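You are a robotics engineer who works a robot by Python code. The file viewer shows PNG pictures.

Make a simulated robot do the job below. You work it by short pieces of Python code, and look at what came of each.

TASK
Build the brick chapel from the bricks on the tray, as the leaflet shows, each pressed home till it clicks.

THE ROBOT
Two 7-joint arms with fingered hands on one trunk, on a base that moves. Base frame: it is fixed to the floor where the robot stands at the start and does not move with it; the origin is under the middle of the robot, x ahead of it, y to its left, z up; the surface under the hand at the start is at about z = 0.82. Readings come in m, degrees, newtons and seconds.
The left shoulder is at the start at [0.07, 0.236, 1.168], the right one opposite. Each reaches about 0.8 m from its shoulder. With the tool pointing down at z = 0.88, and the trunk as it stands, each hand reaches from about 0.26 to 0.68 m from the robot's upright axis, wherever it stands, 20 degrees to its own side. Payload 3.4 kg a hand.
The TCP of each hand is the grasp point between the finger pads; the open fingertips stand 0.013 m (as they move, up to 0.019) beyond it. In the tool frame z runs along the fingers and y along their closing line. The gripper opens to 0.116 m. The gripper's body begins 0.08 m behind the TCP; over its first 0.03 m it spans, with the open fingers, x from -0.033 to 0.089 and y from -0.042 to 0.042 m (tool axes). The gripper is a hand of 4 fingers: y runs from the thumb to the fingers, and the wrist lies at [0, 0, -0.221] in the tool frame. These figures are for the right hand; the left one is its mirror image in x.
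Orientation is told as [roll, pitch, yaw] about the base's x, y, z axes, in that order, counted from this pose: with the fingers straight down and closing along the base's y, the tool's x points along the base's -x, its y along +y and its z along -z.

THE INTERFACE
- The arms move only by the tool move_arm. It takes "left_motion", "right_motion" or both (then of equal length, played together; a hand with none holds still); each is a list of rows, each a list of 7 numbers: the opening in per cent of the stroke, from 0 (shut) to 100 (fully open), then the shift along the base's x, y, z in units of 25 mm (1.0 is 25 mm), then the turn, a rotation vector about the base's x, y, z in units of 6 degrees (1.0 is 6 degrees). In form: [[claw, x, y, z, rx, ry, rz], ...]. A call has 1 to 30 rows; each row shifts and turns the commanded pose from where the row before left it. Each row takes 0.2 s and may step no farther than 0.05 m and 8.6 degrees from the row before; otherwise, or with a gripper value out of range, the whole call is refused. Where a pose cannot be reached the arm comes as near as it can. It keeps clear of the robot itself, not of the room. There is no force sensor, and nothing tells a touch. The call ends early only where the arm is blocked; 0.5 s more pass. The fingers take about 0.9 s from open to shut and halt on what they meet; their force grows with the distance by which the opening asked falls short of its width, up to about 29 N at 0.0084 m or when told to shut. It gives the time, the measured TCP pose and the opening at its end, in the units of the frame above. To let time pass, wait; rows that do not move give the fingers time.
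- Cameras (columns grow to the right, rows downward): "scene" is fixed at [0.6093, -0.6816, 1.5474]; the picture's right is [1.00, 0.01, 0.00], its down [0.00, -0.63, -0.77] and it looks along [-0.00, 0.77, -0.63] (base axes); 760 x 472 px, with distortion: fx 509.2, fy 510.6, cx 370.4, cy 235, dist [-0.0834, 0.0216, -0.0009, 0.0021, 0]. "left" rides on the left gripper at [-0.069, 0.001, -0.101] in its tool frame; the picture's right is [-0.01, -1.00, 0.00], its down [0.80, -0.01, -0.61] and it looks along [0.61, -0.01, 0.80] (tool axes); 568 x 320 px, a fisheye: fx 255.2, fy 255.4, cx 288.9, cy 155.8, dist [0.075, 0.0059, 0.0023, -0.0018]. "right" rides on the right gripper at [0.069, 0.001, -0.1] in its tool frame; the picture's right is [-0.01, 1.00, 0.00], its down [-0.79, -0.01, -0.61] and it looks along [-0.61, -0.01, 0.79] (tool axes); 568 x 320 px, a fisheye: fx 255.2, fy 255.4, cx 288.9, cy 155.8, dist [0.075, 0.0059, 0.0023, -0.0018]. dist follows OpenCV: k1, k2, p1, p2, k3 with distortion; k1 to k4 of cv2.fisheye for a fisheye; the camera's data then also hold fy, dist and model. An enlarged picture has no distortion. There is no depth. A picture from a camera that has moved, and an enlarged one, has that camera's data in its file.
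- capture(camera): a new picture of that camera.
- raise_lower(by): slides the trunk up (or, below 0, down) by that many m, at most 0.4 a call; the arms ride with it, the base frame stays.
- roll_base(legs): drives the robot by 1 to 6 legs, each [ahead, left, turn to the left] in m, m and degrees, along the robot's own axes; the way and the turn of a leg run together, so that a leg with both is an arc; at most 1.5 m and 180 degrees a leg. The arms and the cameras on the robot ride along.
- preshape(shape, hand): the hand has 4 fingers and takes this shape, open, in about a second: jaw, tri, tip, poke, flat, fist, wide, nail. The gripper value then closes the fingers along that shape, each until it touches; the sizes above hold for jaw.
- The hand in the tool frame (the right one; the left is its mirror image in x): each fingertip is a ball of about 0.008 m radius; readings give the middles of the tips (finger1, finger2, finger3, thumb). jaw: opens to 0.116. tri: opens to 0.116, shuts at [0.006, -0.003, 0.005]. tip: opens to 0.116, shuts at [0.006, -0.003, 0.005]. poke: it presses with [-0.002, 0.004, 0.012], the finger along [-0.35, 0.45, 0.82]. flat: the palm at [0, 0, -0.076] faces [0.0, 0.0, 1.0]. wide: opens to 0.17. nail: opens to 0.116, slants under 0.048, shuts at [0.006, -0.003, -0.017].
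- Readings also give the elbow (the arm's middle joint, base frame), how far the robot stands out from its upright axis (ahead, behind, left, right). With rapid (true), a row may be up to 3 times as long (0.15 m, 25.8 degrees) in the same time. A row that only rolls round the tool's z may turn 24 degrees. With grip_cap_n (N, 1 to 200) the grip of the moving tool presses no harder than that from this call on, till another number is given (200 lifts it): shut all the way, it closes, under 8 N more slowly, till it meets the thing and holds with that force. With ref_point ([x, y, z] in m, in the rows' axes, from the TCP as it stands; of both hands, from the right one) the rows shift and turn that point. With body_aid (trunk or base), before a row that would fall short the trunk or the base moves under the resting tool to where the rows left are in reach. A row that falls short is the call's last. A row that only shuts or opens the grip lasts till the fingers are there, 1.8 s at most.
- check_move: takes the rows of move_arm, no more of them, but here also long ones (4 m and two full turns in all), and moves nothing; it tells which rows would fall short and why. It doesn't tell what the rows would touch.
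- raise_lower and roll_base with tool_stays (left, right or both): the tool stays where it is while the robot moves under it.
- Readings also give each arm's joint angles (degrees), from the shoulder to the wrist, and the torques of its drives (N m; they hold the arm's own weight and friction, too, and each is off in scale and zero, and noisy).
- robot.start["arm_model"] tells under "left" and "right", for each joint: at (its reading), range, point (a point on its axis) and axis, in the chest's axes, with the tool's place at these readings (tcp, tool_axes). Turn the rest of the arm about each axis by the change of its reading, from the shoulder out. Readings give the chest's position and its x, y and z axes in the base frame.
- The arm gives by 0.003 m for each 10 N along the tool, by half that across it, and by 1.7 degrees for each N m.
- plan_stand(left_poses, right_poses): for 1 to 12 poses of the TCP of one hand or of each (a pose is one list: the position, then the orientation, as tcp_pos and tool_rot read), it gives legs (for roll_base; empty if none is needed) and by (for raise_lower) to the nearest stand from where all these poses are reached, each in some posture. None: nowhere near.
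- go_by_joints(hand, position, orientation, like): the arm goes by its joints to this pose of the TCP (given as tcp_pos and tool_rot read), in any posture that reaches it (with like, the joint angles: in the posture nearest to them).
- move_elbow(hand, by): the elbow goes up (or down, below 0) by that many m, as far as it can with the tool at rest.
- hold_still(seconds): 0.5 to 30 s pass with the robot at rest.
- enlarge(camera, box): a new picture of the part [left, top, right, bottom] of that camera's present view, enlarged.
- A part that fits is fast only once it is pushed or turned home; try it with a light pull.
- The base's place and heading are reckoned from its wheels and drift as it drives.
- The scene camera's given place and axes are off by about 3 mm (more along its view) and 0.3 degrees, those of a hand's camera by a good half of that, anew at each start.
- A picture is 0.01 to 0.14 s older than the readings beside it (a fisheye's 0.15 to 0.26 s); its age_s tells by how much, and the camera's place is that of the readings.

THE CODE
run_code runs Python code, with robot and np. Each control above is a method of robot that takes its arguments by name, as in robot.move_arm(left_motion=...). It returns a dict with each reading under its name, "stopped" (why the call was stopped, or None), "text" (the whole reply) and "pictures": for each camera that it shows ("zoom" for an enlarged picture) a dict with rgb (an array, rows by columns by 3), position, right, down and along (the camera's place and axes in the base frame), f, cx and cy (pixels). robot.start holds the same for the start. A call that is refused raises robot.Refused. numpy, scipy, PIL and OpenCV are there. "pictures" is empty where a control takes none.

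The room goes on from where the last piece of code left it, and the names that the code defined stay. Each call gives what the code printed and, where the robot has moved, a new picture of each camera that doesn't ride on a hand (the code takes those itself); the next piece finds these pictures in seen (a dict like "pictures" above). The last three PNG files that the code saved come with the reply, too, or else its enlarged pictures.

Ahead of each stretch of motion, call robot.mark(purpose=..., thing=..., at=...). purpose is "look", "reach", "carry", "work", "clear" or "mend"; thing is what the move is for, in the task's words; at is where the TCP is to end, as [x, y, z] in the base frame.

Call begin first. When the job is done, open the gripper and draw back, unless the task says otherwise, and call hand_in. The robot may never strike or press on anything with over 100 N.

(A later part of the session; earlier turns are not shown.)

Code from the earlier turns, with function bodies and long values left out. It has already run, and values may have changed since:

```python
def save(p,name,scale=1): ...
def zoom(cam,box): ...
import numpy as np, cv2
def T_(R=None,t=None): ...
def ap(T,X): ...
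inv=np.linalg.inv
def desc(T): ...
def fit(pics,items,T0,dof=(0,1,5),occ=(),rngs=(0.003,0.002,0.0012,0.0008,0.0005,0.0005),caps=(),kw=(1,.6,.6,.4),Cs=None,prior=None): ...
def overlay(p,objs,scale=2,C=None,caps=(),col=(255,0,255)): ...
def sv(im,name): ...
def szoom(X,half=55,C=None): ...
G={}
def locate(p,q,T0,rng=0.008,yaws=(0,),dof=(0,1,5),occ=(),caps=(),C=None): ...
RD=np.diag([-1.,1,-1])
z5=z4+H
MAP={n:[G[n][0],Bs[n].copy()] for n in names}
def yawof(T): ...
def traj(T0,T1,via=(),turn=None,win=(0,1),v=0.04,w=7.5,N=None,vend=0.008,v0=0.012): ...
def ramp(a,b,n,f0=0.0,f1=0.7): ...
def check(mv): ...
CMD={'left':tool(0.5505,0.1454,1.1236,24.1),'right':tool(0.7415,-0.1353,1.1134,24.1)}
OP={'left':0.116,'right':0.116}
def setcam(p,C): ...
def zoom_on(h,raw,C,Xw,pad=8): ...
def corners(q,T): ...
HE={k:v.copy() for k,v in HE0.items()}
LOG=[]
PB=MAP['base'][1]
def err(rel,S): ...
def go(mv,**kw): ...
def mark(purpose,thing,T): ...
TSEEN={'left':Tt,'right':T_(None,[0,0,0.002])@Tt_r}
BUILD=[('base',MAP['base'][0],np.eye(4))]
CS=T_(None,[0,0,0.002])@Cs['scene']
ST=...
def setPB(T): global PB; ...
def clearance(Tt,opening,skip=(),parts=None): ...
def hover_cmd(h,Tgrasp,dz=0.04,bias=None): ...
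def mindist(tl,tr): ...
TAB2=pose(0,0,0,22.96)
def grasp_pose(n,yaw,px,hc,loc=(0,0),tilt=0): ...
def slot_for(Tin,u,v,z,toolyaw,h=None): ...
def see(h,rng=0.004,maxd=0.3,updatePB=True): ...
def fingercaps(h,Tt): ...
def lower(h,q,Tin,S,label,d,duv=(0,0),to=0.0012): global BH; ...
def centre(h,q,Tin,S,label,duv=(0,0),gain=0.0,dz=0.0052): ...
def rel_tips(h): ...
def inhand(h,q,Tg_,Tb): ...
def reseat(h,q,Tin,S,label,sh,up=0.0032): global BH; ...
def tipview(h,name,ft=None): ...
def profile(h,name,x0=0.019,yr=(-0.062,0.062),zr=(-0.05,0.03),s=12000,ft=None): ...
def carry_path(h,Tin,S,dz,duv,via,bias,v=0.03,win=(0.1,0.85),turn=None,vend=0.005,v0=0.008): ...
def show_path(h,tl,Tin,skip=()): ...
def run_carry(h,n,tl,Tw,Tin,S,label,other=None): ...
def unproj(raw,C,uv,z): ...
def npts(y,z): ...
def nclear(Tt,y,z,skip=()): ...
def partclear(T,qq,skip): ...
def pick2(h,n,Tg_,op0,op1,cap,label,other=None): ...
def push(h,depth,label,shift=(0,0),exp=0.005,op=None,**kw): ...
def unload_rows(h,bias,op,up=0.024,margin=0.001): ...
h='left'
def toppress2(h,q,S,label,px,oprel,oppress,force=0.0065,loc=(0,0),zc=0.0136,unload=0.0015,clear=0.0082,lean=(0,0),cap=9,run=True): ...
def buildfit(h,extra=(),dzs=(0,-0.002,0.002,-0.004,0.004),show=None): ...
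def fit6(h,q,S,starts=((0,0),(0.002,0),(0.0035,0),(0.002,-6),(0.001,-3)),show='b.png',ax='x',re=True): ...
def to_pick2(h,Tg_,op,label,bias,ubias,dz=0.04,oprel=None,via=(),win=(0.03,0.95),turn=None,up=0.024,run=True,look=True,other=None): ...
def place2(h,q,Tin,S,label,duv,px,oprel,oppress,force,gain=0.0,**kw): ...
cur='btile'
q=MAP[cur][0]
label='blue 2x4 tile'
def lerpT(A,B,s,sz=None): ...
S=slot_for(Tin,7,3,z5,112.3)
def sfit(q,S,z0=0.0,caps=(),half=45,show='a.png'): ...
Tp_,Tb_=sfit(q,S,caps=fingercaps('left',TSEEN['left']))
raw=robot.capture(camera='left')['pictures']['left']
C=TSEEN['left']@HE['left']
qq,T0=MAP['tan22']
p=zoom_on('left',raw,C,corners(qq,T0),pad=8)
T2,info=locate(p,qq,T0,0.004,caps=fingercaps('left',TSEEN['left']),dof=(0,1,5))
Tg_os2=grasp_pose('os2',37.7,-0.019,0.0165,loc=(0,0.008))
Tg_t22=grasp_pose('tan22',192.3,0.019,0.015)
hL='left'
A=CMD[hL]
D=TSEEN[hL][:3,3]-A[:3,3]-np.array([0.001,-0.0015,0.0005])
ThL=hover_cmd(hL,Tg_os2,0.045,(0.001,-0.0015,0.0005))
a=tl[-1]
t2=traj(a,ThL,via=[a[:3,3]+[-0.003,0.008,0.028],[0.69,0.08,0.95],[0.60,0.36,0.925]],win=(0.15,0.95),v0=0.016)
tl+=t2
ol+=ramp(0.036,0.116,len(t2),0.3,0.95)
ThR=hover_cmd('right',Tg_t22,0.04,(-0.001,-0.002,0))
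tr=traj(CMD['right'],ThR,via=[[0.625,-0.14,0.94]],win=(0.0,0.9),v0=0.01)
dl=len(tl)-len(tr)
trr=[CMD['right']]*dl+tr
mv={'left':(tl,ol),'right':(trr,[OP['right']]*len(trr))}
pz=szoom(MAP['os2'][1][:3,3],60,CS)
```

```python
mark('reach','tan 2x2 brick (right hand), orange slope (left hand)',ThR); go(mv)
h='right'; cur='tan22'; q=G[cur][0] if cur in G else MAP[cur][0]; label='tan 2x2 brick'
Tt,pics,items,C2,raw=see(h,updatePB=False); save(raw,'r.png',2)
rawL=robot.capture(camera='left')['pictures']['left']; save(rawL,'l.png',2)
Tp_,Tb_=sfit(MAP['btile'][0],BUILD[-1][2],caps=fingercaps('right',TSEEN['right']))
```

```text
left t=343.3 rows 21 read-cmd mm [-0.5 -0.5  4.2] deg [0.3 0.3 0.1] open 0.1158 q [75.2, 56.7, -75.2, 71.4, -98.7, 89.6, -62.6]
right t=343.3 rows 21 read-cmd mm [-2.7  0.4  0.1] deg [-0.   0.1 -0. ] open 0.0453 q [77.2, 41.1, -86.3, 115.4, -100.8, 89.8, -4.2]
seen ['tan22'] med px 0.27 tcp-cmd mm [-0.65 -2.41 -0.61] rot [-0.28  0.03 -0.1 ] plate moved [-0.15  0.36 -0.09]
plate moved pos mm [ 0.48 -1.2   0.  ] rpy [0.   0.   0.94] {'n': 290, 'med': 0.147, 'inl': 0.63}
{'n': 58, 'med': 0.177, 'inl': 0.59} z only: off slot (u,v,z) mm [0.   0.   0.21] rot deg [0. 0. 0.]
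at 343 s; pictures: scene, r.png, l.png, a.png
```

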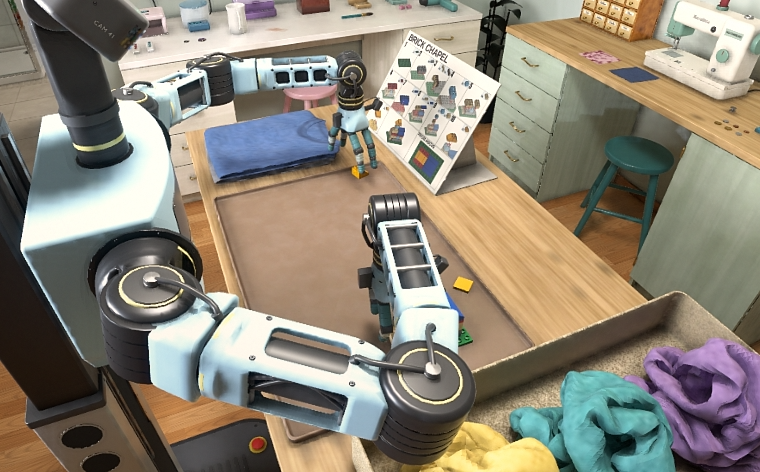

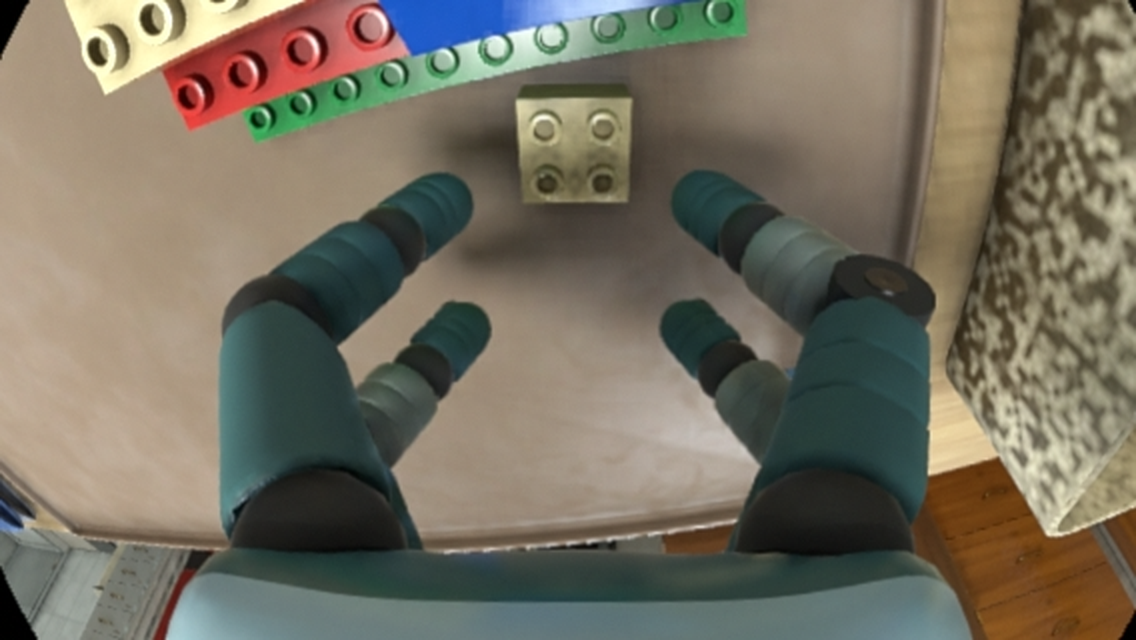

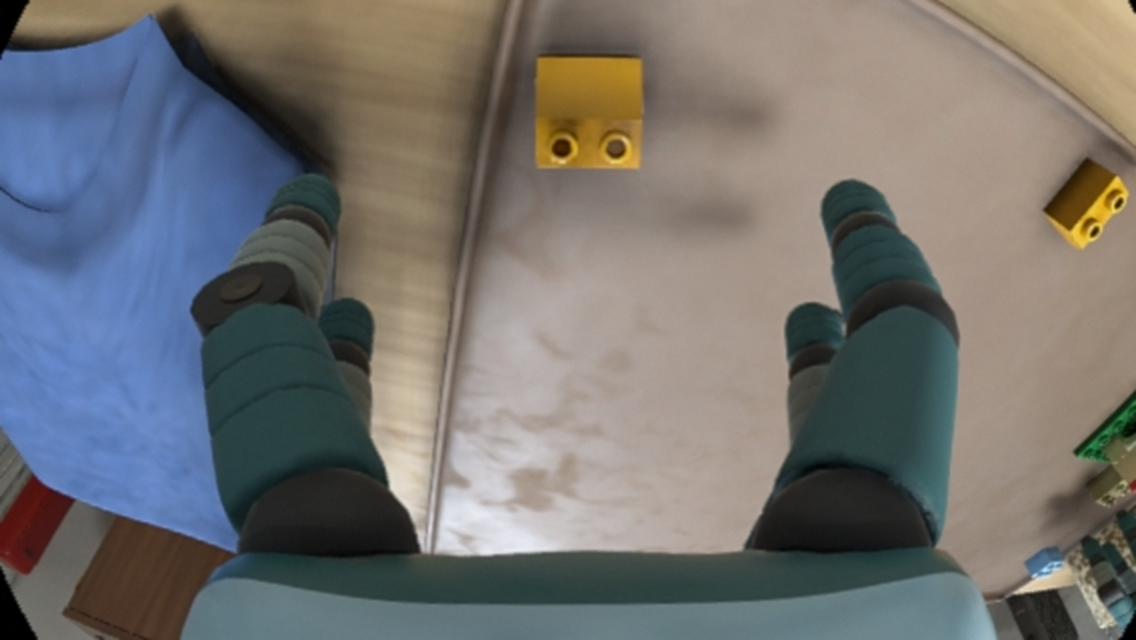

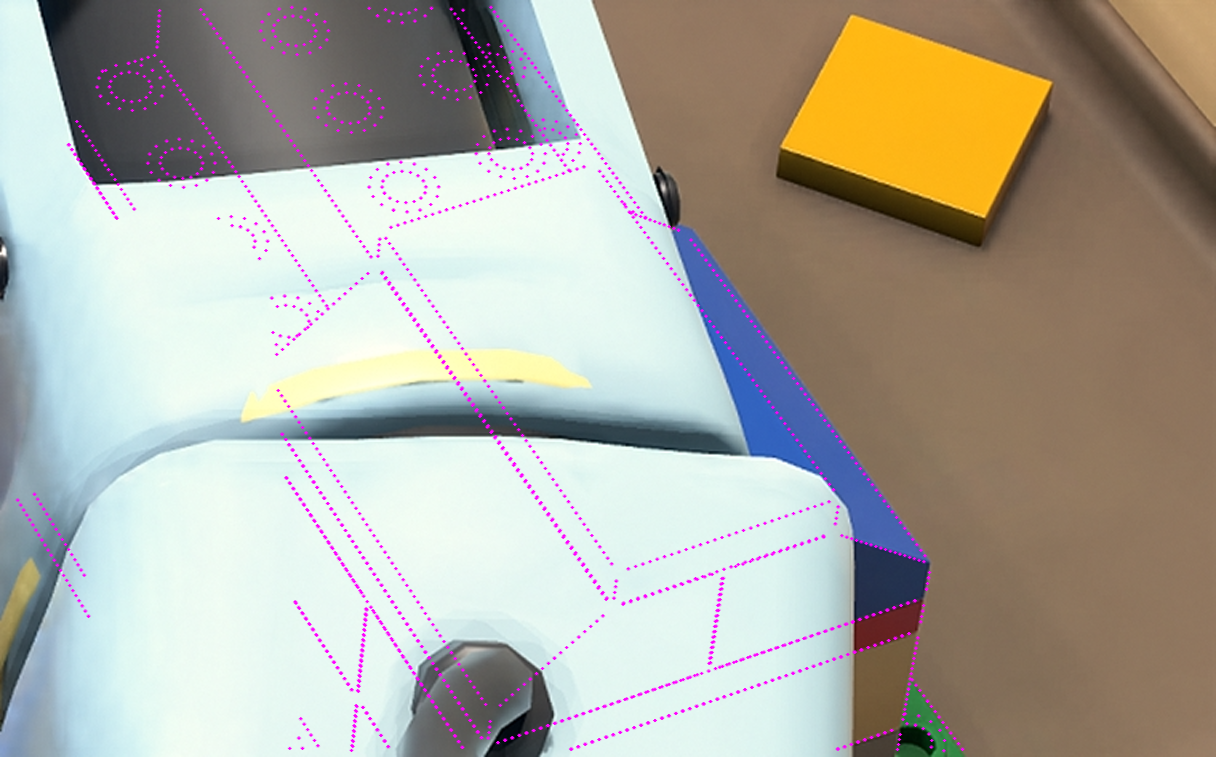

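```python
pz=zoom('scene',[300,120,400,190]); save(pz,'a.png',1.5)
print(ST['left_joint torques'],ST['left_fingertips'])
Tt,pics,items,C2,raw=see('left',updatePB=False)
pz=zoom_on('left',raw,C2,np.array([ap(TSEEN['left'],[x,y,0.005]) for x in (-0.04,0.04) for y in (0.04,0.11)]),pad=10); save(pz,'b.png',1.3)
print([(l['h'],np.round((l['read'][:3,3]-l['cmd'][:3,3])*1e3,1).tolist(),np.round(l['cmd'][:3,3],2).tolist()) for l in LOG if l['h']=='left'])
```

```text
[12.59, 1.43, 5.26, 0.78, -0.04, -0.05, -0.05] [[-0.0186, 0.0654, 0.0051], [0.0193, 0.0669, 0.0055], [0.0192, -0.0659, 0.0046], [-0.0189, -0.0663, 0.0047]]
seen ['os2'] med px 0.26 tcp-cmd mm [1.51 1.45 2.38] rot [-0.01  0.12  0.1 ] 
[('left', [-0.1, -1.3, 0.5], [0.59, 0.28, 0.88]), ('left', [-0.5, -2.6, 4.4], [0.59, 0.28, 0.84]), ('left', [-1.7, -1.1, 1.9], [0.59, 0.28, 0.88]), ('left', [-0.6, -1.0, 0.4], [0.75, -0.03, 0.86]), ('left', [-0.3, -2.1, 1.3], [0.75, -0.03, 0.86]), ('left', [-0.5, -1.7, 5.6], [0.75, -0.03, 0.84]), ('left', [-1.7, -1.3, 1.3], [0.75, -0.03, 0.85]), ('left', [-1.0, -0.5, 20.1], [0.75, -0.03, 0.84]), ('left', [-2.0, 1.1, 2.6], [0.5, 0.27, 0.9]), ('left', [0.1, -1.7, 1.3], [0.5, 0.26, 0.87]), ('left', [-1.8, 1.8, 1.8], [0.7, -0.05, 0.86]), ('left', [-0.6, 0.2, 0.7], [0.71, -0.05, 0.86]), ('left', [-1.9, -0.4, 3.4], [0.71, -0.05, 0.85]), ('left', [-1.5, -0.6, 6.4], [0.71, -0.05, 0.84]), ('left', [0.8, -0.9, 9.1], [0.71, -0.05, 0.84]), ('left', [-0.3, -1.5, 8.3], [0.71, -0.05, 0.85]), ('left', [-1.6, -1.1, 2.0], [0.52, 0.16, 0.88]), ('left', [-0.8, -0.2, 2.9], [0.71, 0.04, 0.86]), ('left', [-1.9, -1.9, 2.9], [0.71, 0.03, 0.85]), ('left', [-1.1, -0.6, 4.2], [0.71, 0.03, 0.85]), ('left', [-1.3, -0.7, 0.6], [0.61, 0.19, 0.88]), ('left', [-1.2, 0.7, 1.7], [0.72, -0.02, 0.88]), ('left', [-0.9, 1.2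, 2.1], [0.72, -0.02, 0.87]), ('left', [-1.6, 0.4, 3.4], [0.72, -0.02, 0.87]), ('left', [-2.1, 1.5, 5.0], [0.72, -0.02, 0.87]), ('left', [-1.1, 0.6, 8.6], [0.72, -0.02, 0.87]), ('left', [-1.3, -0.2, 1.9], [0.56, 0.09, 0.88]), ('left', [-1.2, -1.5, 1.8], [0.7, 0.01, 0.88]), ('left', [0.4, -0.1, 1.0], [0.71, 0.01, 0.87]), ('left', [0.6, -1.5, 2.4], [0.71, 0.01, 0.87]), ('left', [-0.5, -0.1, 2.6], [0.71, 0.01, 0.87]), ('left', [-1.2, 0.4, 3.8], [0.71, 0.01, 0.87]), ('left', [-1.9, -0.2, 4.5], [0.71, 0.01, 0.87]), ('left', [0.0, -0.2, 9.7], [0.7, 0.01, 0.87]), ('left', [-0.2, -0.4, 12.4], [0.7, 0.01, 0.87]), ('left', [-0.7, -2.2, 2.4], [0.45, 0.35, 0.88]), ('left', [-1.4, -1.0, 1.5], [0.72, -0.02, 0.9]), ('left', [-0.7, -1.1, 1.2], [0.72, -0.02, 0.9]), ('left', [-0.9, -0.6, 4.1], [0.72, -0.02, 0.89]), ('left', [-1.1, -1.5, 15.3], [0.72, -0.02, 0.88]), ('left', [-2.1, -1.6, 20.0], [0.72, -0.02, 0.87]), ('left', [-3.2, -1.5, 21.8], [0.72, -0.02, 0.87]), ('left', [-2.6, -0.2, 1.2], [0.39, 0.21, 0.88]), ('left', [-2.2, -0.5, 1.7], [0.39, 0.21, 0.88]), ('left', [-1.3, -1.4, 1.4], [0.39, 0.21, 0.88]), ('left', [0.3, 0.5, 2.2], [0.71, -0.1, 0.9]), ('left', [-1.0, 0.3, 0.7], [0.71, -0.1, 0.9]), ('left', [-1.4, 0.9, 0.7], [0.71, -0.1, 0.9]), ('left', [-2.8, -0.2, 2.8], [0.71, -0.1, 0.89]), ('left', [-1.6, -0.6, 11.0], [0.71, -0.1, 0.9]), ('left', [-1.6, -0.6, 11.0], [0.71, -0.1, 0.9]), ('left', [-1.0, 0.4, 3.3], [0.31, 0.31, 0.88]), ('left', [-1.1, -1.8, 2.2], [0.71, -0.01, 0.9]), ('left', [-0.2, -0.8, 2.5], [0.71, -0.02, 0.9]), ('left', [1.4, -0.1, 1.9], [0.71, -0.02, 0.9]), ('left', [1.4, -0.0, 2.1], [0.71, -0.02, 0.9]), ('left', [-0.4, -0.9, 4.3], [0.71, -0.02, 0.89]), ('left', [-0.8, -1.1, 4.2], [0.71, -0.02, 0.89]), ('left', [0.9, -0.9, 2.1], [0.67, 0.3, 0.87]), ('left', [0.7, -0.5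, 2.0], [0.74, -0.08, 0.9]), ('left', [0.2, 0.9, 2.4], [0.74, -0.08, 0.9]), ('left', [-0.9, 0.1, 2.8], [0.74, -0.08, 0.9]), ('left', [0.1, -1.0, 3.1], [0.74, -0.08, 0.9]), ('left', [-0.3, -0.1, 4.8], [0.74, -0.08, 0.89]), ('left', [-0.5, -0.5, 4.2], [0.57, 0.42, 0.89])]
at 343 s; pictures: a.png, b.png
```

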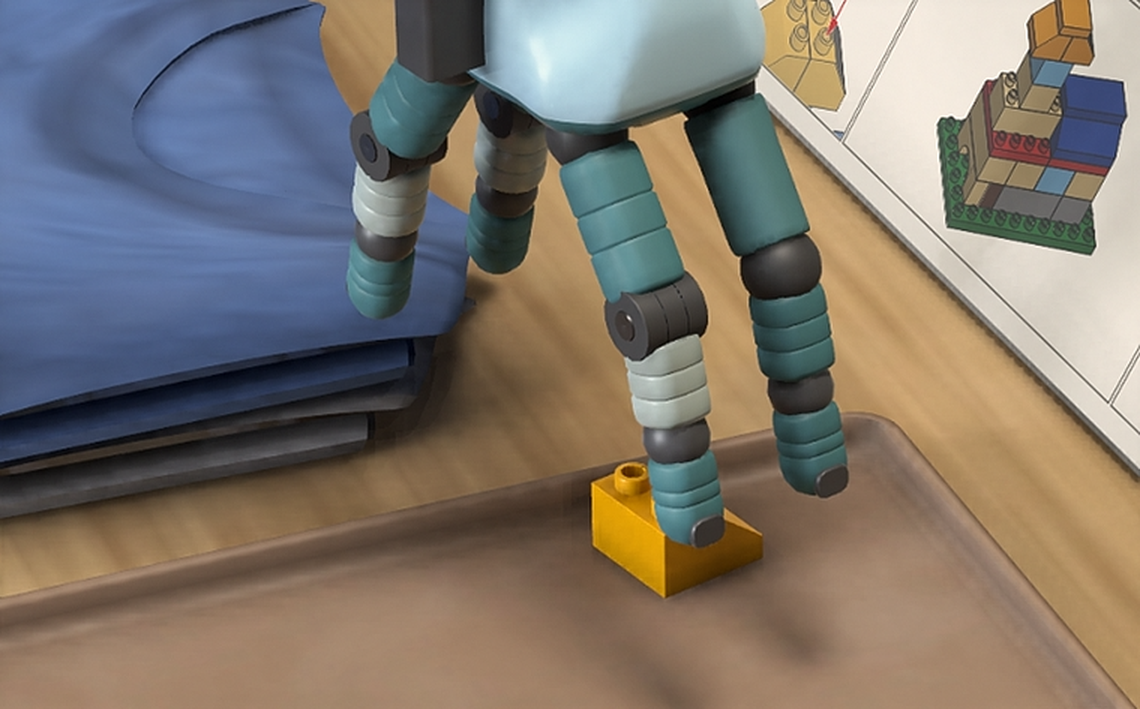

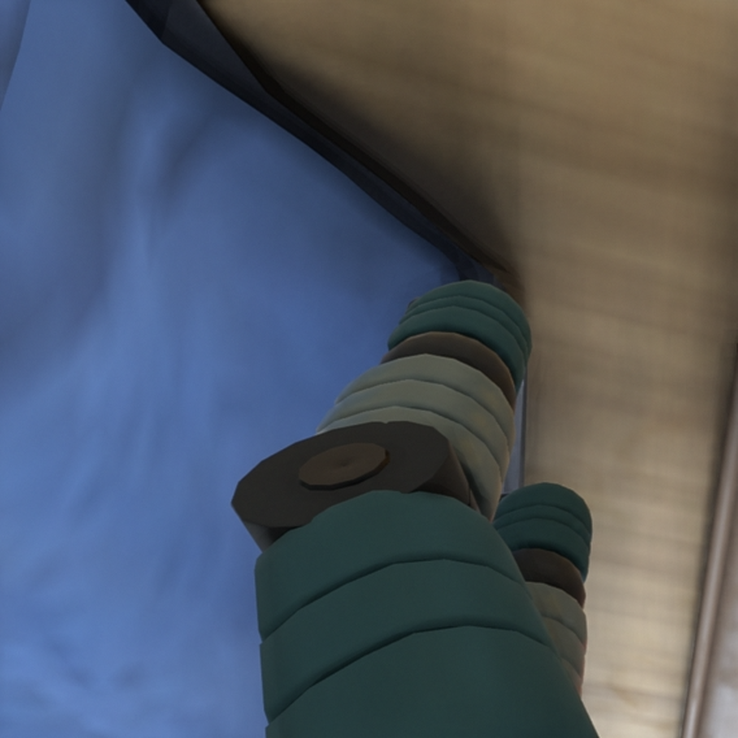

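```python
h='right'; cur='tan22'; q=MAP[cur][0]; label='tan 2x2 brick'
Tg_=grasp_pose('tan22',192.3,0.019,0.015)
Tin,info=pick2(h,cur,Tg_,0.046,0.012,6,label)
```

```text
right t=345.6 rows 6 read-cmd mm [-3.1 -0.3 -0.3] deg [-0.   0.1 -0.1] open 0.0205 q [72.9, 40.2, -90.1, 112.9, -106.5, 84.9, -4.8]
[[0.0182, 0.0218, 0.0045], [-0.0186, 0.0094, 0.0025], [-0.0196, -0.0093, 0.0021], [0.0184, -0.0202, 0.005]] [12.44, 0.64, 6.84, 0.64, -0.14, 0.03, -0.03]
in hand pos mm [-19.7    0.48 -20.36] rpy [   0.48   -0.32 -179.8 ] {'n': 279, 'med': 0.041, 'inl': 0.94}
at 346 s; pictures: scene, g.png
```

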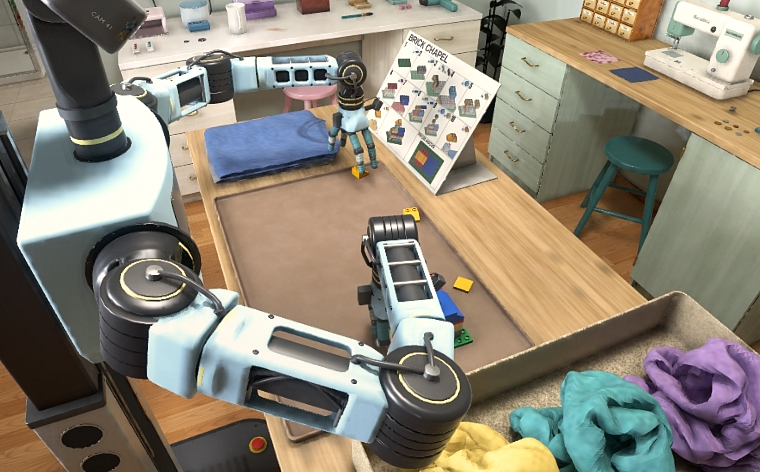

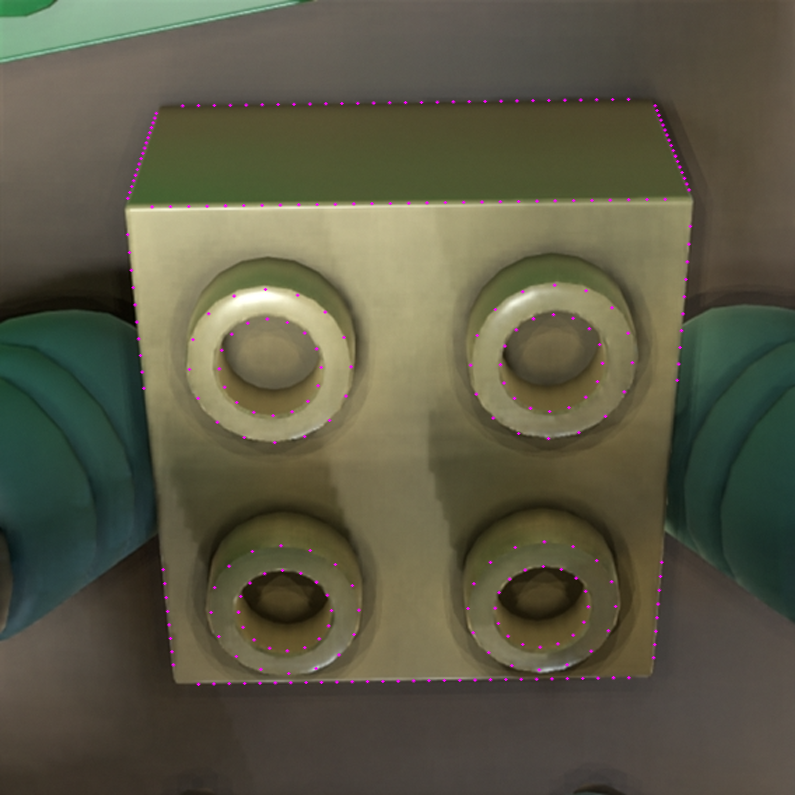

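```python
S=slot_for(Tin,3,3,z5,112.3); print(desc(S))
U_,V_=PB[:3,0],PB[:3,1]; Z_=np.array([0,0,1.0])
via=lambda a,e:[a+0.02*Z_, a+0.062*Z_-0.012*U_, np.r_[(0.45*a+0.55*e)[:2],e[2]+0.022], e+0.012*Z_]
tl,Tw=carry_path(h,Tin,S,0.0075,(0,0),via,(-0.001,-0.002,0),v=0.025,win=(0.12,0.92))
show_path(h,tl,Tin,skip=(cur,))
print([partclear(T_(None,[-0.001,-0.002,0])@T@Tin,q,(cur,)) for T in tl])
```

```text
pos mm [-32.    0.   70.4] rpy [0. 0. 0.]
every row is in reach (15 rows) 0.45
[ 0.651  -0.1053  0.8569] -167.6 uvz [ 6.4 -1.3 14.5] [(19.8, 'base')]
[ 0.6499 -0.1027  0.8727] -170.0 uvz [ 6.3 -1.4 30.3] [(23.8, 'red2')]
[ 0.6486 -0.0991  0.8867] -176.0 uvz [ 6.2 -1.4 44.4] [(22.2, 'bs2')]
[ 0.65   -0.0935  0.8991] 176.8 uvz [ 6.  -1.2 56.8] [(18.8, 'bs2')]
[ 0.6537 -0.0869  0.9086] 169.7 uvz [ 5.9 -0.9 66.2] [(16.5, 'bs2')]
[ 0.6584 -0.0801  0.9161] 162.5 uvz [ 5.7 -0.6 73.8] [(14.5, 'bs2')]
[ 0.6637 -0.0732  0.9225] 155.4 uvz [ 5.6 -0.2 80.2] [(15.4, 'bs2')]
[ 0.6693 -0.066   0.9281] 148.2 uvz [ 5.4  0.1 85.8] [(19.1, 'bs2')]
[ 0.6752 -0.0582  0.9328] 141.1 uvz [ 5.1  0.5 90.4] [(23.7, 'btile')]
[ 0.6813 -0.0495  0.9363] 133.9 uvz [ 4.8  0.9 94. ] [(25.9, 'btile')]
[ 0.6879 -0.0394  0.9382] 126.7 uvz [ 4.4  1.4 95.9] [(28.8, 'tan4')]
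[ 0.6951 -0.0274  0.9374] 119.6 uvz [ 3.9  2.  95. ] [(28.0, 'tan4')]
[ 0.7018 -0.0153  0.9342] 113.9 uvz [ 3.4  2.5 91.8] [(24.8, 'tan4')]
[ 0.7075 -0.0052  0.9286] 111.9 uvz [ 3.   3.  86.2] [(19.2, 'tan4')]
[ 0.7082 -0.004   0.9203] 111.9 uvz [ 2.9  3.1 77.9] [(10.9, 'tan4')]
[(7.1, 'base'), (20.7, 'lb2'), (20.0, 'bs2'), (16.4, 'bs2'), (11.0, 'bs2'), (6.0, 'bs2'), (6.1, 'bs2'), (11.5, 'bs2'), (14.7, 'btile'), (17.4, 'btile'), (19.2, 'btile'), (18.3, 'btile'), (17.0, 'btile'), (11.6, 'tan4'), (3.3, 'tan4')]
at 346 s; pictures: scene
```

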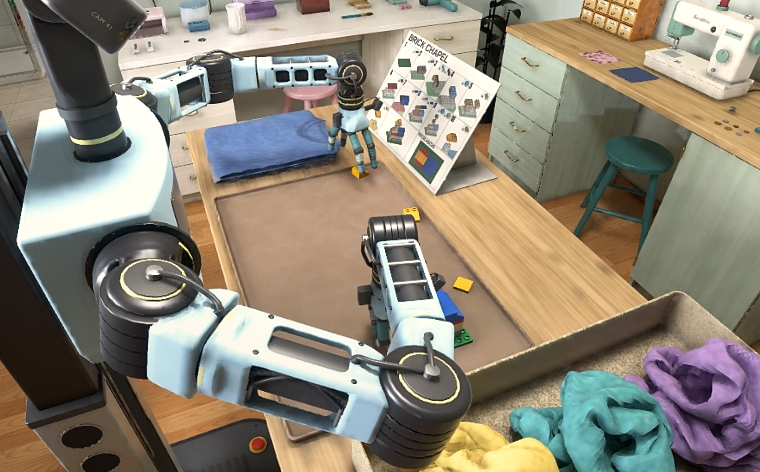

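```python
if cur not in G: G[cur]=[q,MAP[cur][1]]
Tg,Tin,rel=run_carry(h,cur,tl,Tw,Tin,S,label)
```

```text
right t=349.2 rows 15 read-cmd mm [-2.   0.5  0.1] deg [ 0.1 -0.1  0.1] open 0.0205 q [79.5, 19.4, -80.6, 84.5, -100.7, 94.5, 65.9]
build {'n': 677, 'med': 0.061, 'inl': 0.89} tcp-cmd mm [-2.28 -0.9  -0.31] rot [-0.34  0.02  0.14]
held {'n': 277, 'med': 0.057, 'inl': 0.93} in hand pos mm [-19.81   0.55 -20.36] rpy [   1.04   -0.8  -179.95]
off slot (u,v,z) mm [-1.29 -0.85  7.29] rot deg [ 0.9  -1.1  -0.01]
[14.63, -0.38, 6.83, 0.17, -0.1, 0.09, -0.04] [[0.0182, 0.0218, 0.0045], [-0.0192, 0.0091, 0.001], [-0.0187, -0.0082, 0.0022], [0.0195, -0.0186, 0.0049]]
at 349 s; pictures: scene, a.png
```

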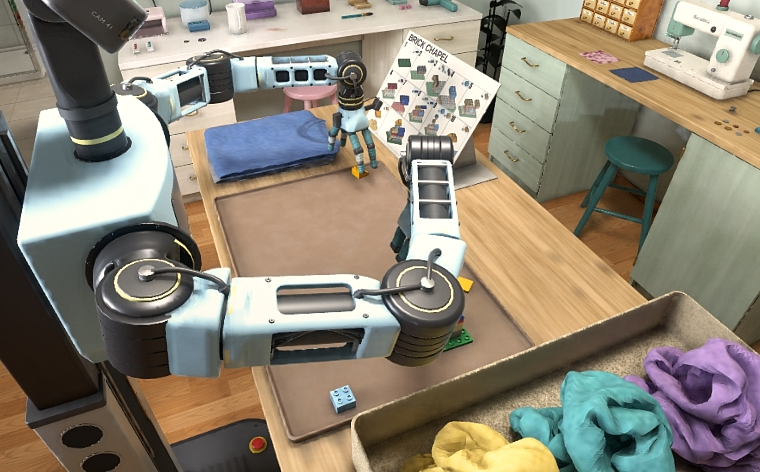

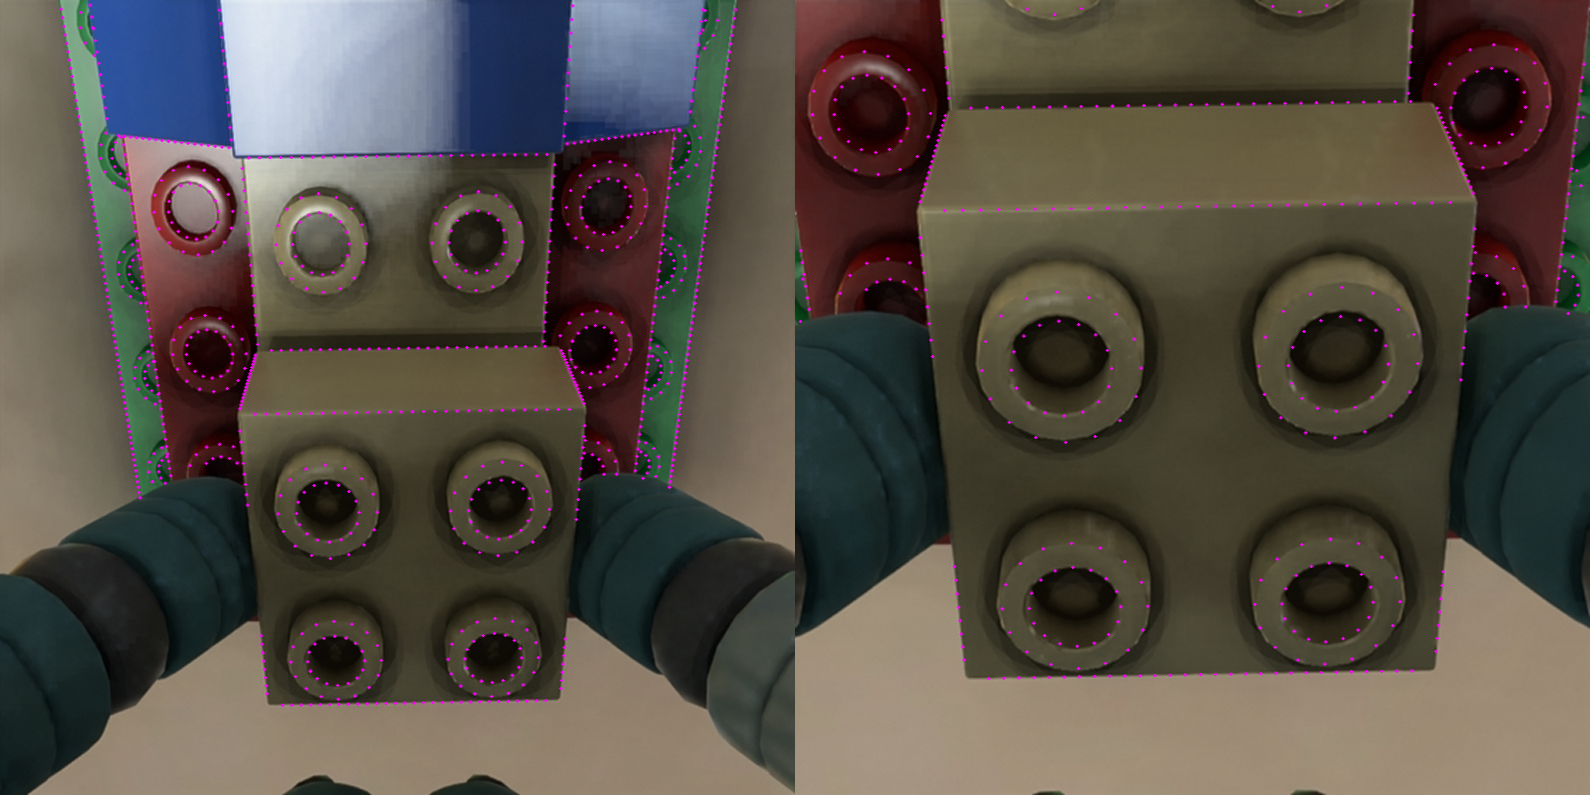

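```python
Tg,Tin,rel,d,r_=centre(h,q,Tin,S,label,(0,0),0.0)
Tg,Tin,rel,d,r_=lower(h,q,Tin,S,label,d,(0,0))
```

```text
right t=350.0 rows 2 read-cmd mm [-2.9 -0.1 -0.7] deg [-0.   0.   0.1] open 0.0205 q [79.3, 19.6, -80.8, 84.3, -100.8, 94.4, 65.6]
build {'n': 706, 'med': 0.063, 'inl': 0.89} tcp-cmd mm [-2.09 -1.38 -0.66] rot [-0.35  0.05  0.1 ]
held {'n': 245, 'med': 0.063, 'inl': 0.87} in hand pos mm [-19.17   0.45 -19.35] rpy [  1.2    2.06 179.86]
off slot (u,v,z) mm [-0.01  0.18  5.86] rot deg [ 1.03  1.75 -0.25]
right t=350.8 rows 2 read-cmd mm [-3.7  0.1  3.6] deg [-0.1 -0.   0.1] open 0.0206 q [79.1, 19.4, -81.0, 84.0, -101.0, 94.1, 65.4]
build {'n': 702, 'med': 0.055, 'inl': 0.9} tcp-cmd mm [-2.24 -0.72  2.03] rot [-0.27  0.06  0.11]
held {'n': 275, 'med': 0.045, 'inl': 0.96} in hand pos mm [-19.48   0.66 -19.39] rpy [   1.06    0.37 -179.94]
off slot (u,v,z) mm [-0.39 -0.02  2.87] rot deg [ 0.91  0.14 -0.03]
[12.9, 0.49, 4.5, -0.17, -0.29, 0.3, -0.04]
at 351 s; pictures: scene, a.png
```

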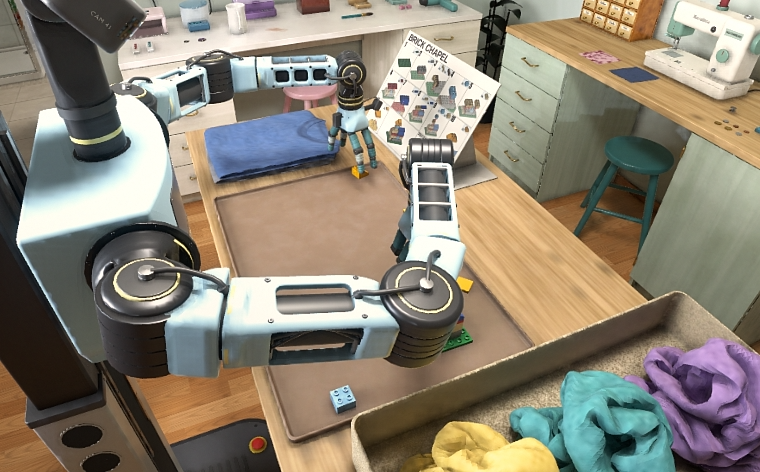

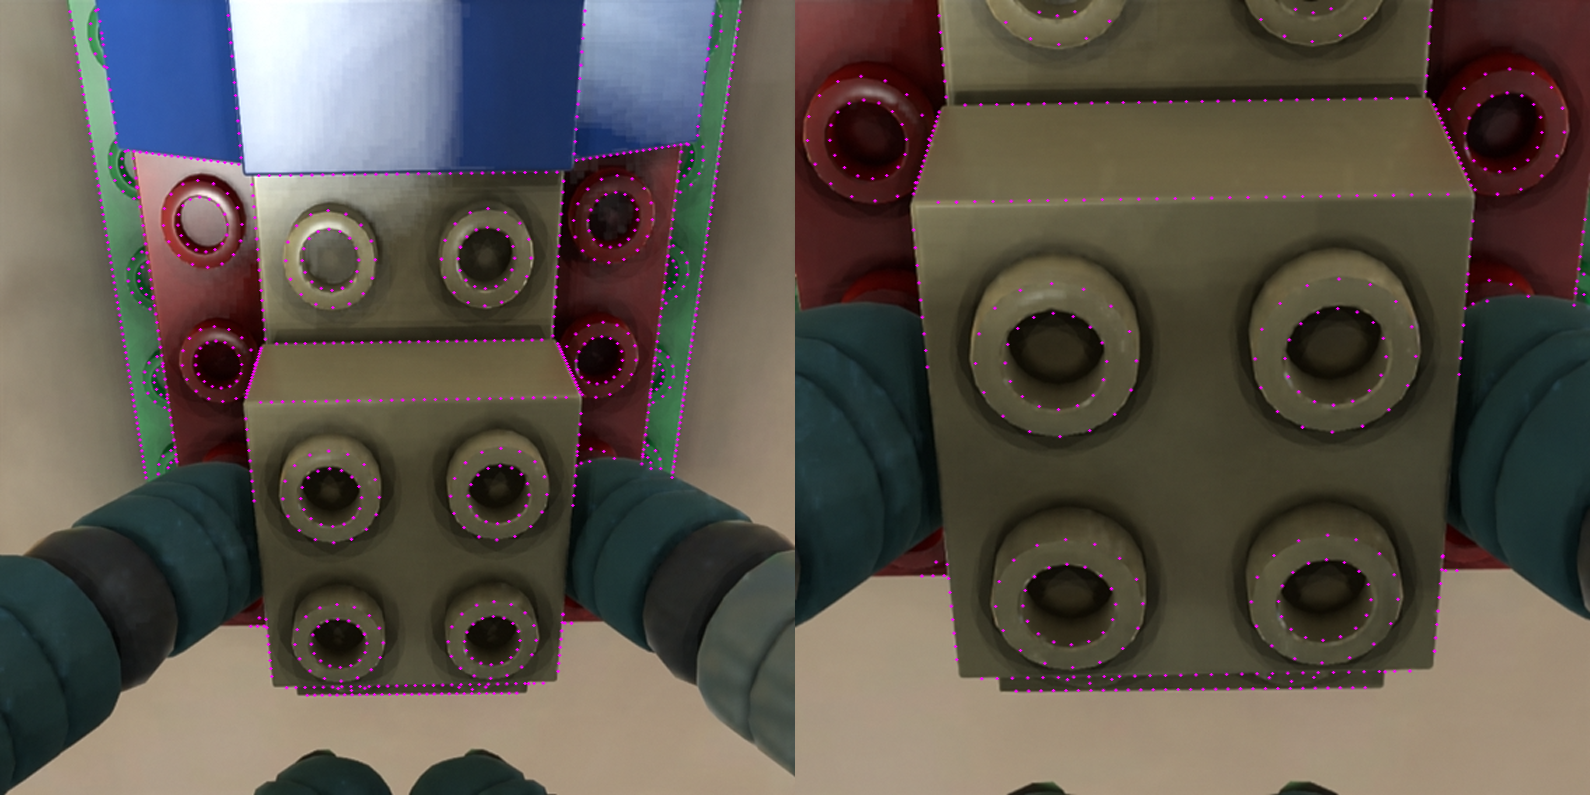

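```python
push(h,0.008,label,exp=0.005,op=0.006,grip_cap_n=16)
Tg,T,d,r_=fit6(h,q,S,starts=((0,0),(0.0015,0),(0.003,0)))
print('in hand',desc(inv(T_(RD))@T))
```

```text
right t=351.7 rows 4 read-cmd mm [-2.5  0.1  6. ] deg [-0.2 -0.1 -0. ] open 0.0206 q [78.7, 19.2, -81.3, 83.5, -101.3, 93.7, 65.2]
build {'n': 698, 'med': 0.077, 'inl': 0.75} -0.002 tcp-cmd mm [-2.02 -0.65  5.95] rot [-0.35  0.06  0.08]
{'n': 254, 'med': 0.055, 'inl': 0.97} off slot (u,v,z) mm [-0.35  0.06 -0.13] rot deg [ 0.05 -0.41 -0.  ]
[8.6, 0.38, 1.6, -0.78, -0.24, 0.04, -0.11] [[0.0193, 0.0229, 0.0048], [-0.0185, 0.0067, 0.0001], [-0.0189, -0.0054, 0.0008], [0.0195, -0.0194, 0.0039]]
in hand pos mm [-19.48   0.78 -18.34] rpy [   0.24   -0.11 -179.88]
at 352 s; pictures: scene, b.png
```

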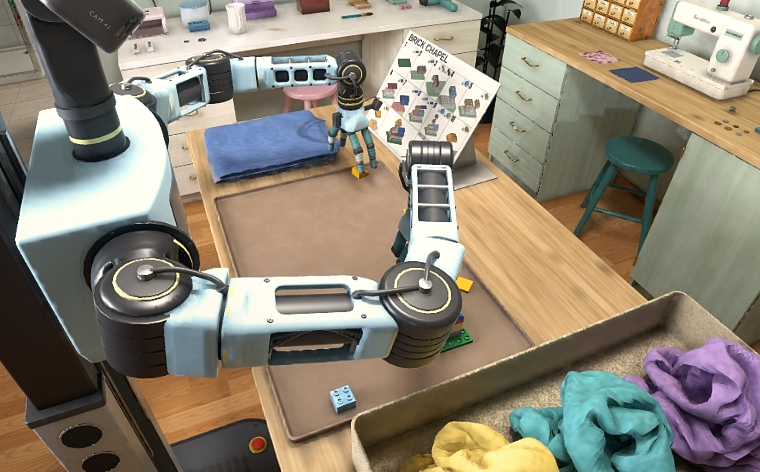

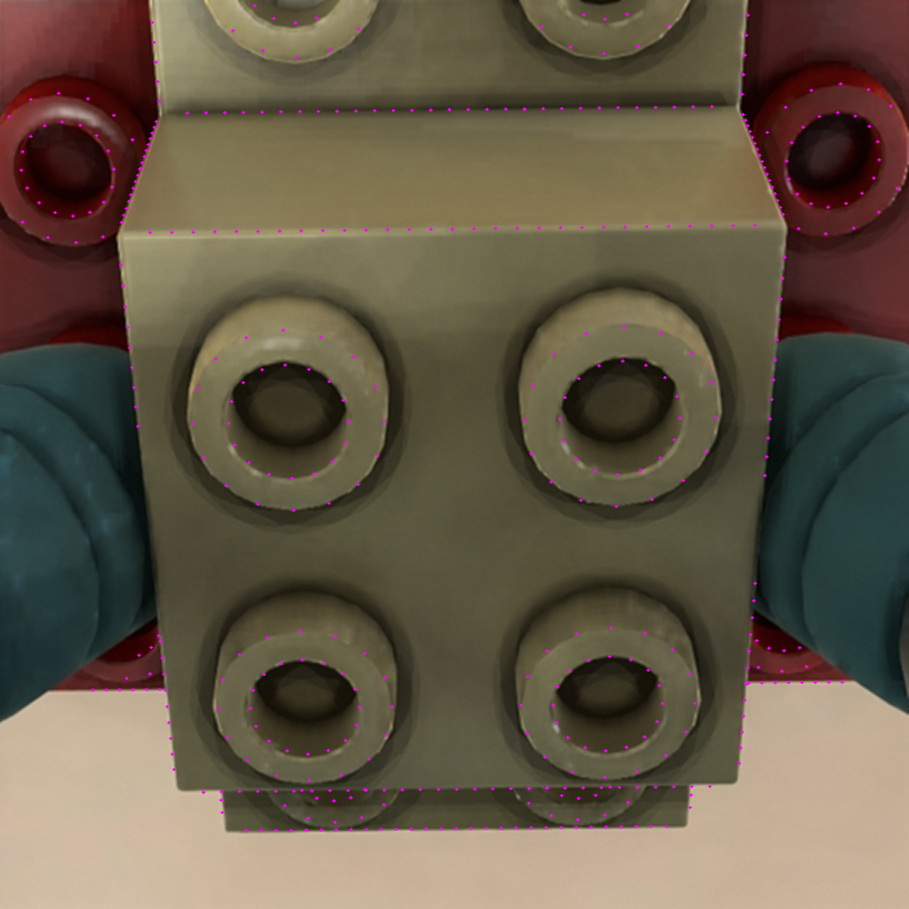

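```python
BUILD.append((cur,q,S)); setPB(PB)
def release_rows(h,ubias,oprel,up=0.022):
    D=TSEEN[h][:3,3]-CMD[h][:3,3]-np.array(ubias); A=CMD[h]; print('unload',np.round(D*1e3,1))
    tl=[T_(None,D*0.75)@A,T_(None,D)@A,T_(None,D+[0,0,0.4*up])@A,T_(None,D+[0,0,up])@A]
    return tl,[OP[h]+0.6*(oprel-OP[h]),oprel,oprel,oprel]
def next_pick(h,Tg_,op,label,bias,ubias,oprel,via=(),win=(0.03,0.95),dz=0.04,turn=None,up=0.022,run=True,other=None):
    Th=hover_cmd(h,Tg_,dz,bias); tr,opr=release_rows(h,ubias,oprel,up); a=tr[-1]
    t2=traj(a,Th,via=[a[:3,3]+[0,0,0.006]]+list(via),win=win,turn=turn,v0=0.016)
    tr+=t2; opr+=ramp(oprel,op,len(t2),0.05,0.85) if abs(op-oprel)>0.003 else [oprel]*len(t2); mv={h:(tr,opr)}
    if other: mv.update(other)
    oh='left' if h=='right' else 'right'
    print('rows',len(tr),'hands',mindist(tr,mv[oh][0] if oh in mv else [CMD[oh]]),'clear',[float(clearance(T,o)[0][0]) for T,o in zip(tr,opr)])
    c=check(mv); print(c)
    if not run: return mv
    assert c.startswith('every')
    mark('reach',label,Th); go(mv)
    Tt,pics,items,C2,raw=see(h,updatePB=False); save(raw,'r.png',2)
Tg_=grasp_pose('lb1',114.2,0.019,0.015)
mv=next_pick(h,Tg_,0.045,'light blue 2x2 brick',(-0.001,-0.002,0),(-0.002,-0.001,-0.0005),0.045,via=[[0.645,-0.075,0.935]],run=False)
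for T in mv[h][0]: print(np.round(T[:3,3],3))
```

```text
unload [-0.   0.3  6.5]
rows 13 hands 0.451 clear [-4.3, 3.5, 3.5, 8.9, 9.2, 8.1, 23.2, 40.7, 60.1, 45.8, 33.7, 27.7, 26.3]
right hand would fall short: row 13 (row 13: joint 4 at its end (1 is at the shoulder); short by 0.008 m and 0.0 degrees; the last pose is in reach with the trunk moved by 0.05 m; with body_aid the robot looks for a place from which the rows are in reach) (13 rows)
[ 0.709 -0.005  0.909]
[ 0.709 -0.005  0.911]
[ 0.709 -0.005  0.92 ]
[ 0.709 -0.005  0.933]
[ 0.697 -0.019  0.938]
[ 0.674 -0.044  0.937]
[ 0.65  -0.074  0.931]
[ 0.63  -0.105  0.923]
[ 0.611 -0.136  0.912]
[ 0.594 -0.166  0.901]
[ 0.581 -0.189  0.892]
[ 0.572 -0.205  0.886]
[ 0.567 -0.215  0.882]
at 352 s; pictures: scene
```

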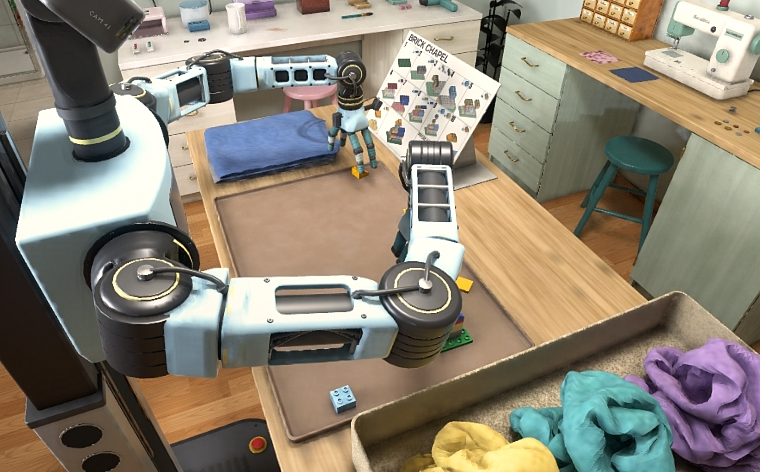

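```python
OUT=np.array([0.77,0.64,0])
Tgo=T_(None,0.012*OUT)@Tg_
print(check({'right':([T_(None,np.array([0.001,0.002,0]))@T for T in (T_(None,[0,0,0.034])@Tgo,T_(None,0.0025*OUT+[0,0,0.018])@Tg_,Tg_)],0.045)}))
next_pick(h,Tgo,0.045,'light blue 2x2 brick',(-0.001,-0.002,0),(-0.002,-0.001,-0.0005),0.045,via=[[0.645,-0.075,0.938]],dz=0.034,up=0.025)
```

```text
every row is in reach (3 rows)
unload [-0.   0.3  6.5]
rows 13 hands 0.451 clear [-4.3, 3.5, 3.5, 11.2, 12.2, 11.3, 23.0, 38.5, 54.7, 44.8, 29.9, 22.1, 17.8]
every row is in reach (13 rows)
right t=354.7 rows 13 read-cmd mm [-1.9  0.3  0.9] deg [0.2 0.1 0.1] open 0.0447 q [66.7, 62.5, -83.7, 142.7, -108.0, 89.5, 79.3]
seen ['lb1'] med px 0.25 tcp-cmd mm [-0.45  0.55  2.35] rot [-0.07  0.39  0.01] plate moved [ 0.72 -0.85 -0.17]
at 355 s; pictures: scene, r.png
```

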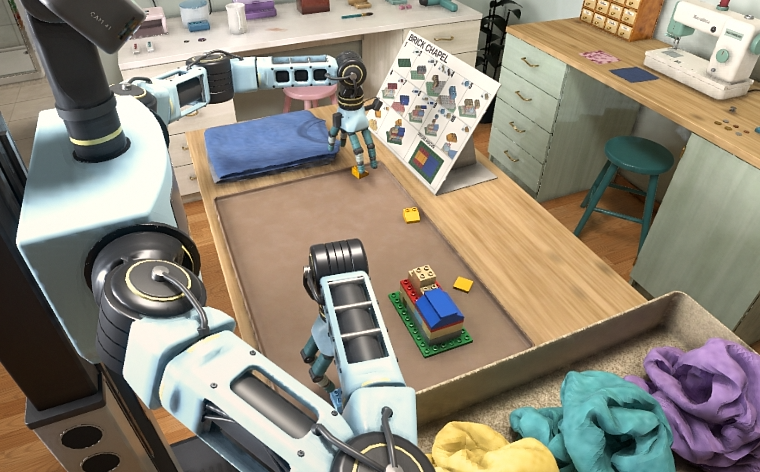

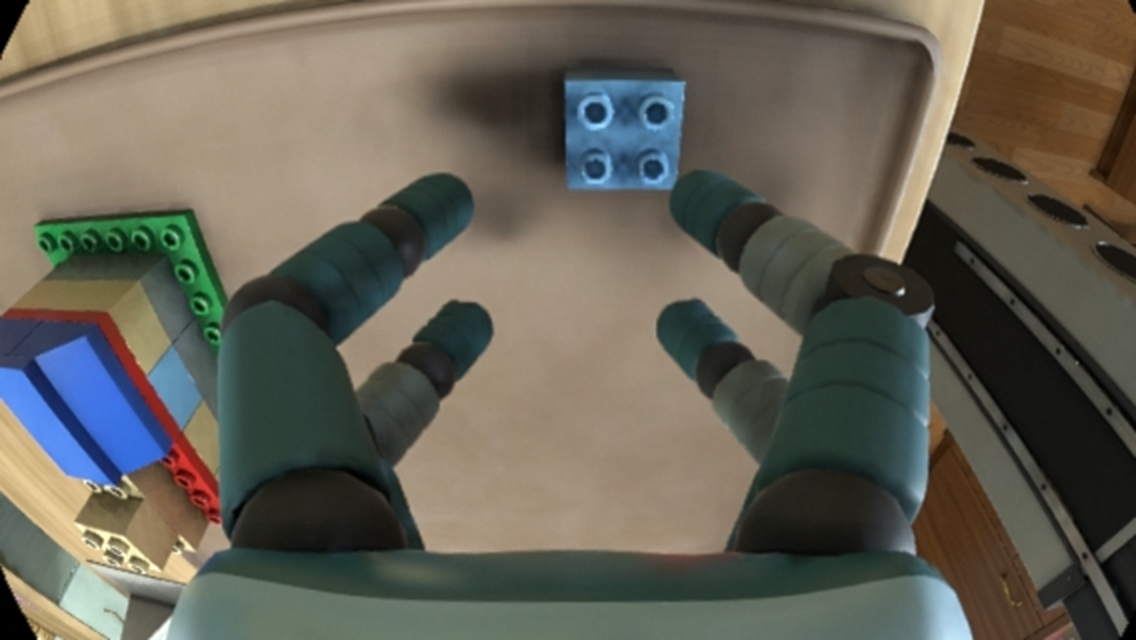

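```python
Tp_,Tb_=sfit(MAP['btile'][0],BUILD[-2][2],show=None)
Tp_,Tb_=sfit(MAP['tan22'][0],BUILD[-1][2],show=None)
pz=szoom(ap(PB,[0,0,0.05]),62,CS); save(pz,'a.png',1.6)
pz=zoom('scene',[385,85,495,195]); save(pz,'b.png',2)
pz=zoom('scene',[400,60,505,130]); save(pz,'c.png',2)
```

```text
plate moved pos mm [ 0.04 -0.05  0.  ] rpy [ 0.    0.   -0.02] {'n': 2320, 'med': 0.121, 'inl': 0.72}
{'n': 282, 'med': 0.113, 'inl': 0.78} z only: off slot (u,v,z) mm [0.   0.   0.03] rot deg [0. 0. 0.]
plate moved pos mm [-0.13  0.13  0.  ] rpy [0.   0.   0.06] {'n': 1106, 'med': 0.107, 'inl': 0.79}
{'n': 342, 'med': 0.089, 'inl': 0.78} z only: off slot (u,v,z) mm [-0.    0.    0.16] rot deg [0. 0. 0.]
at 355 s; pictures: a.png, b.png, c.png
```

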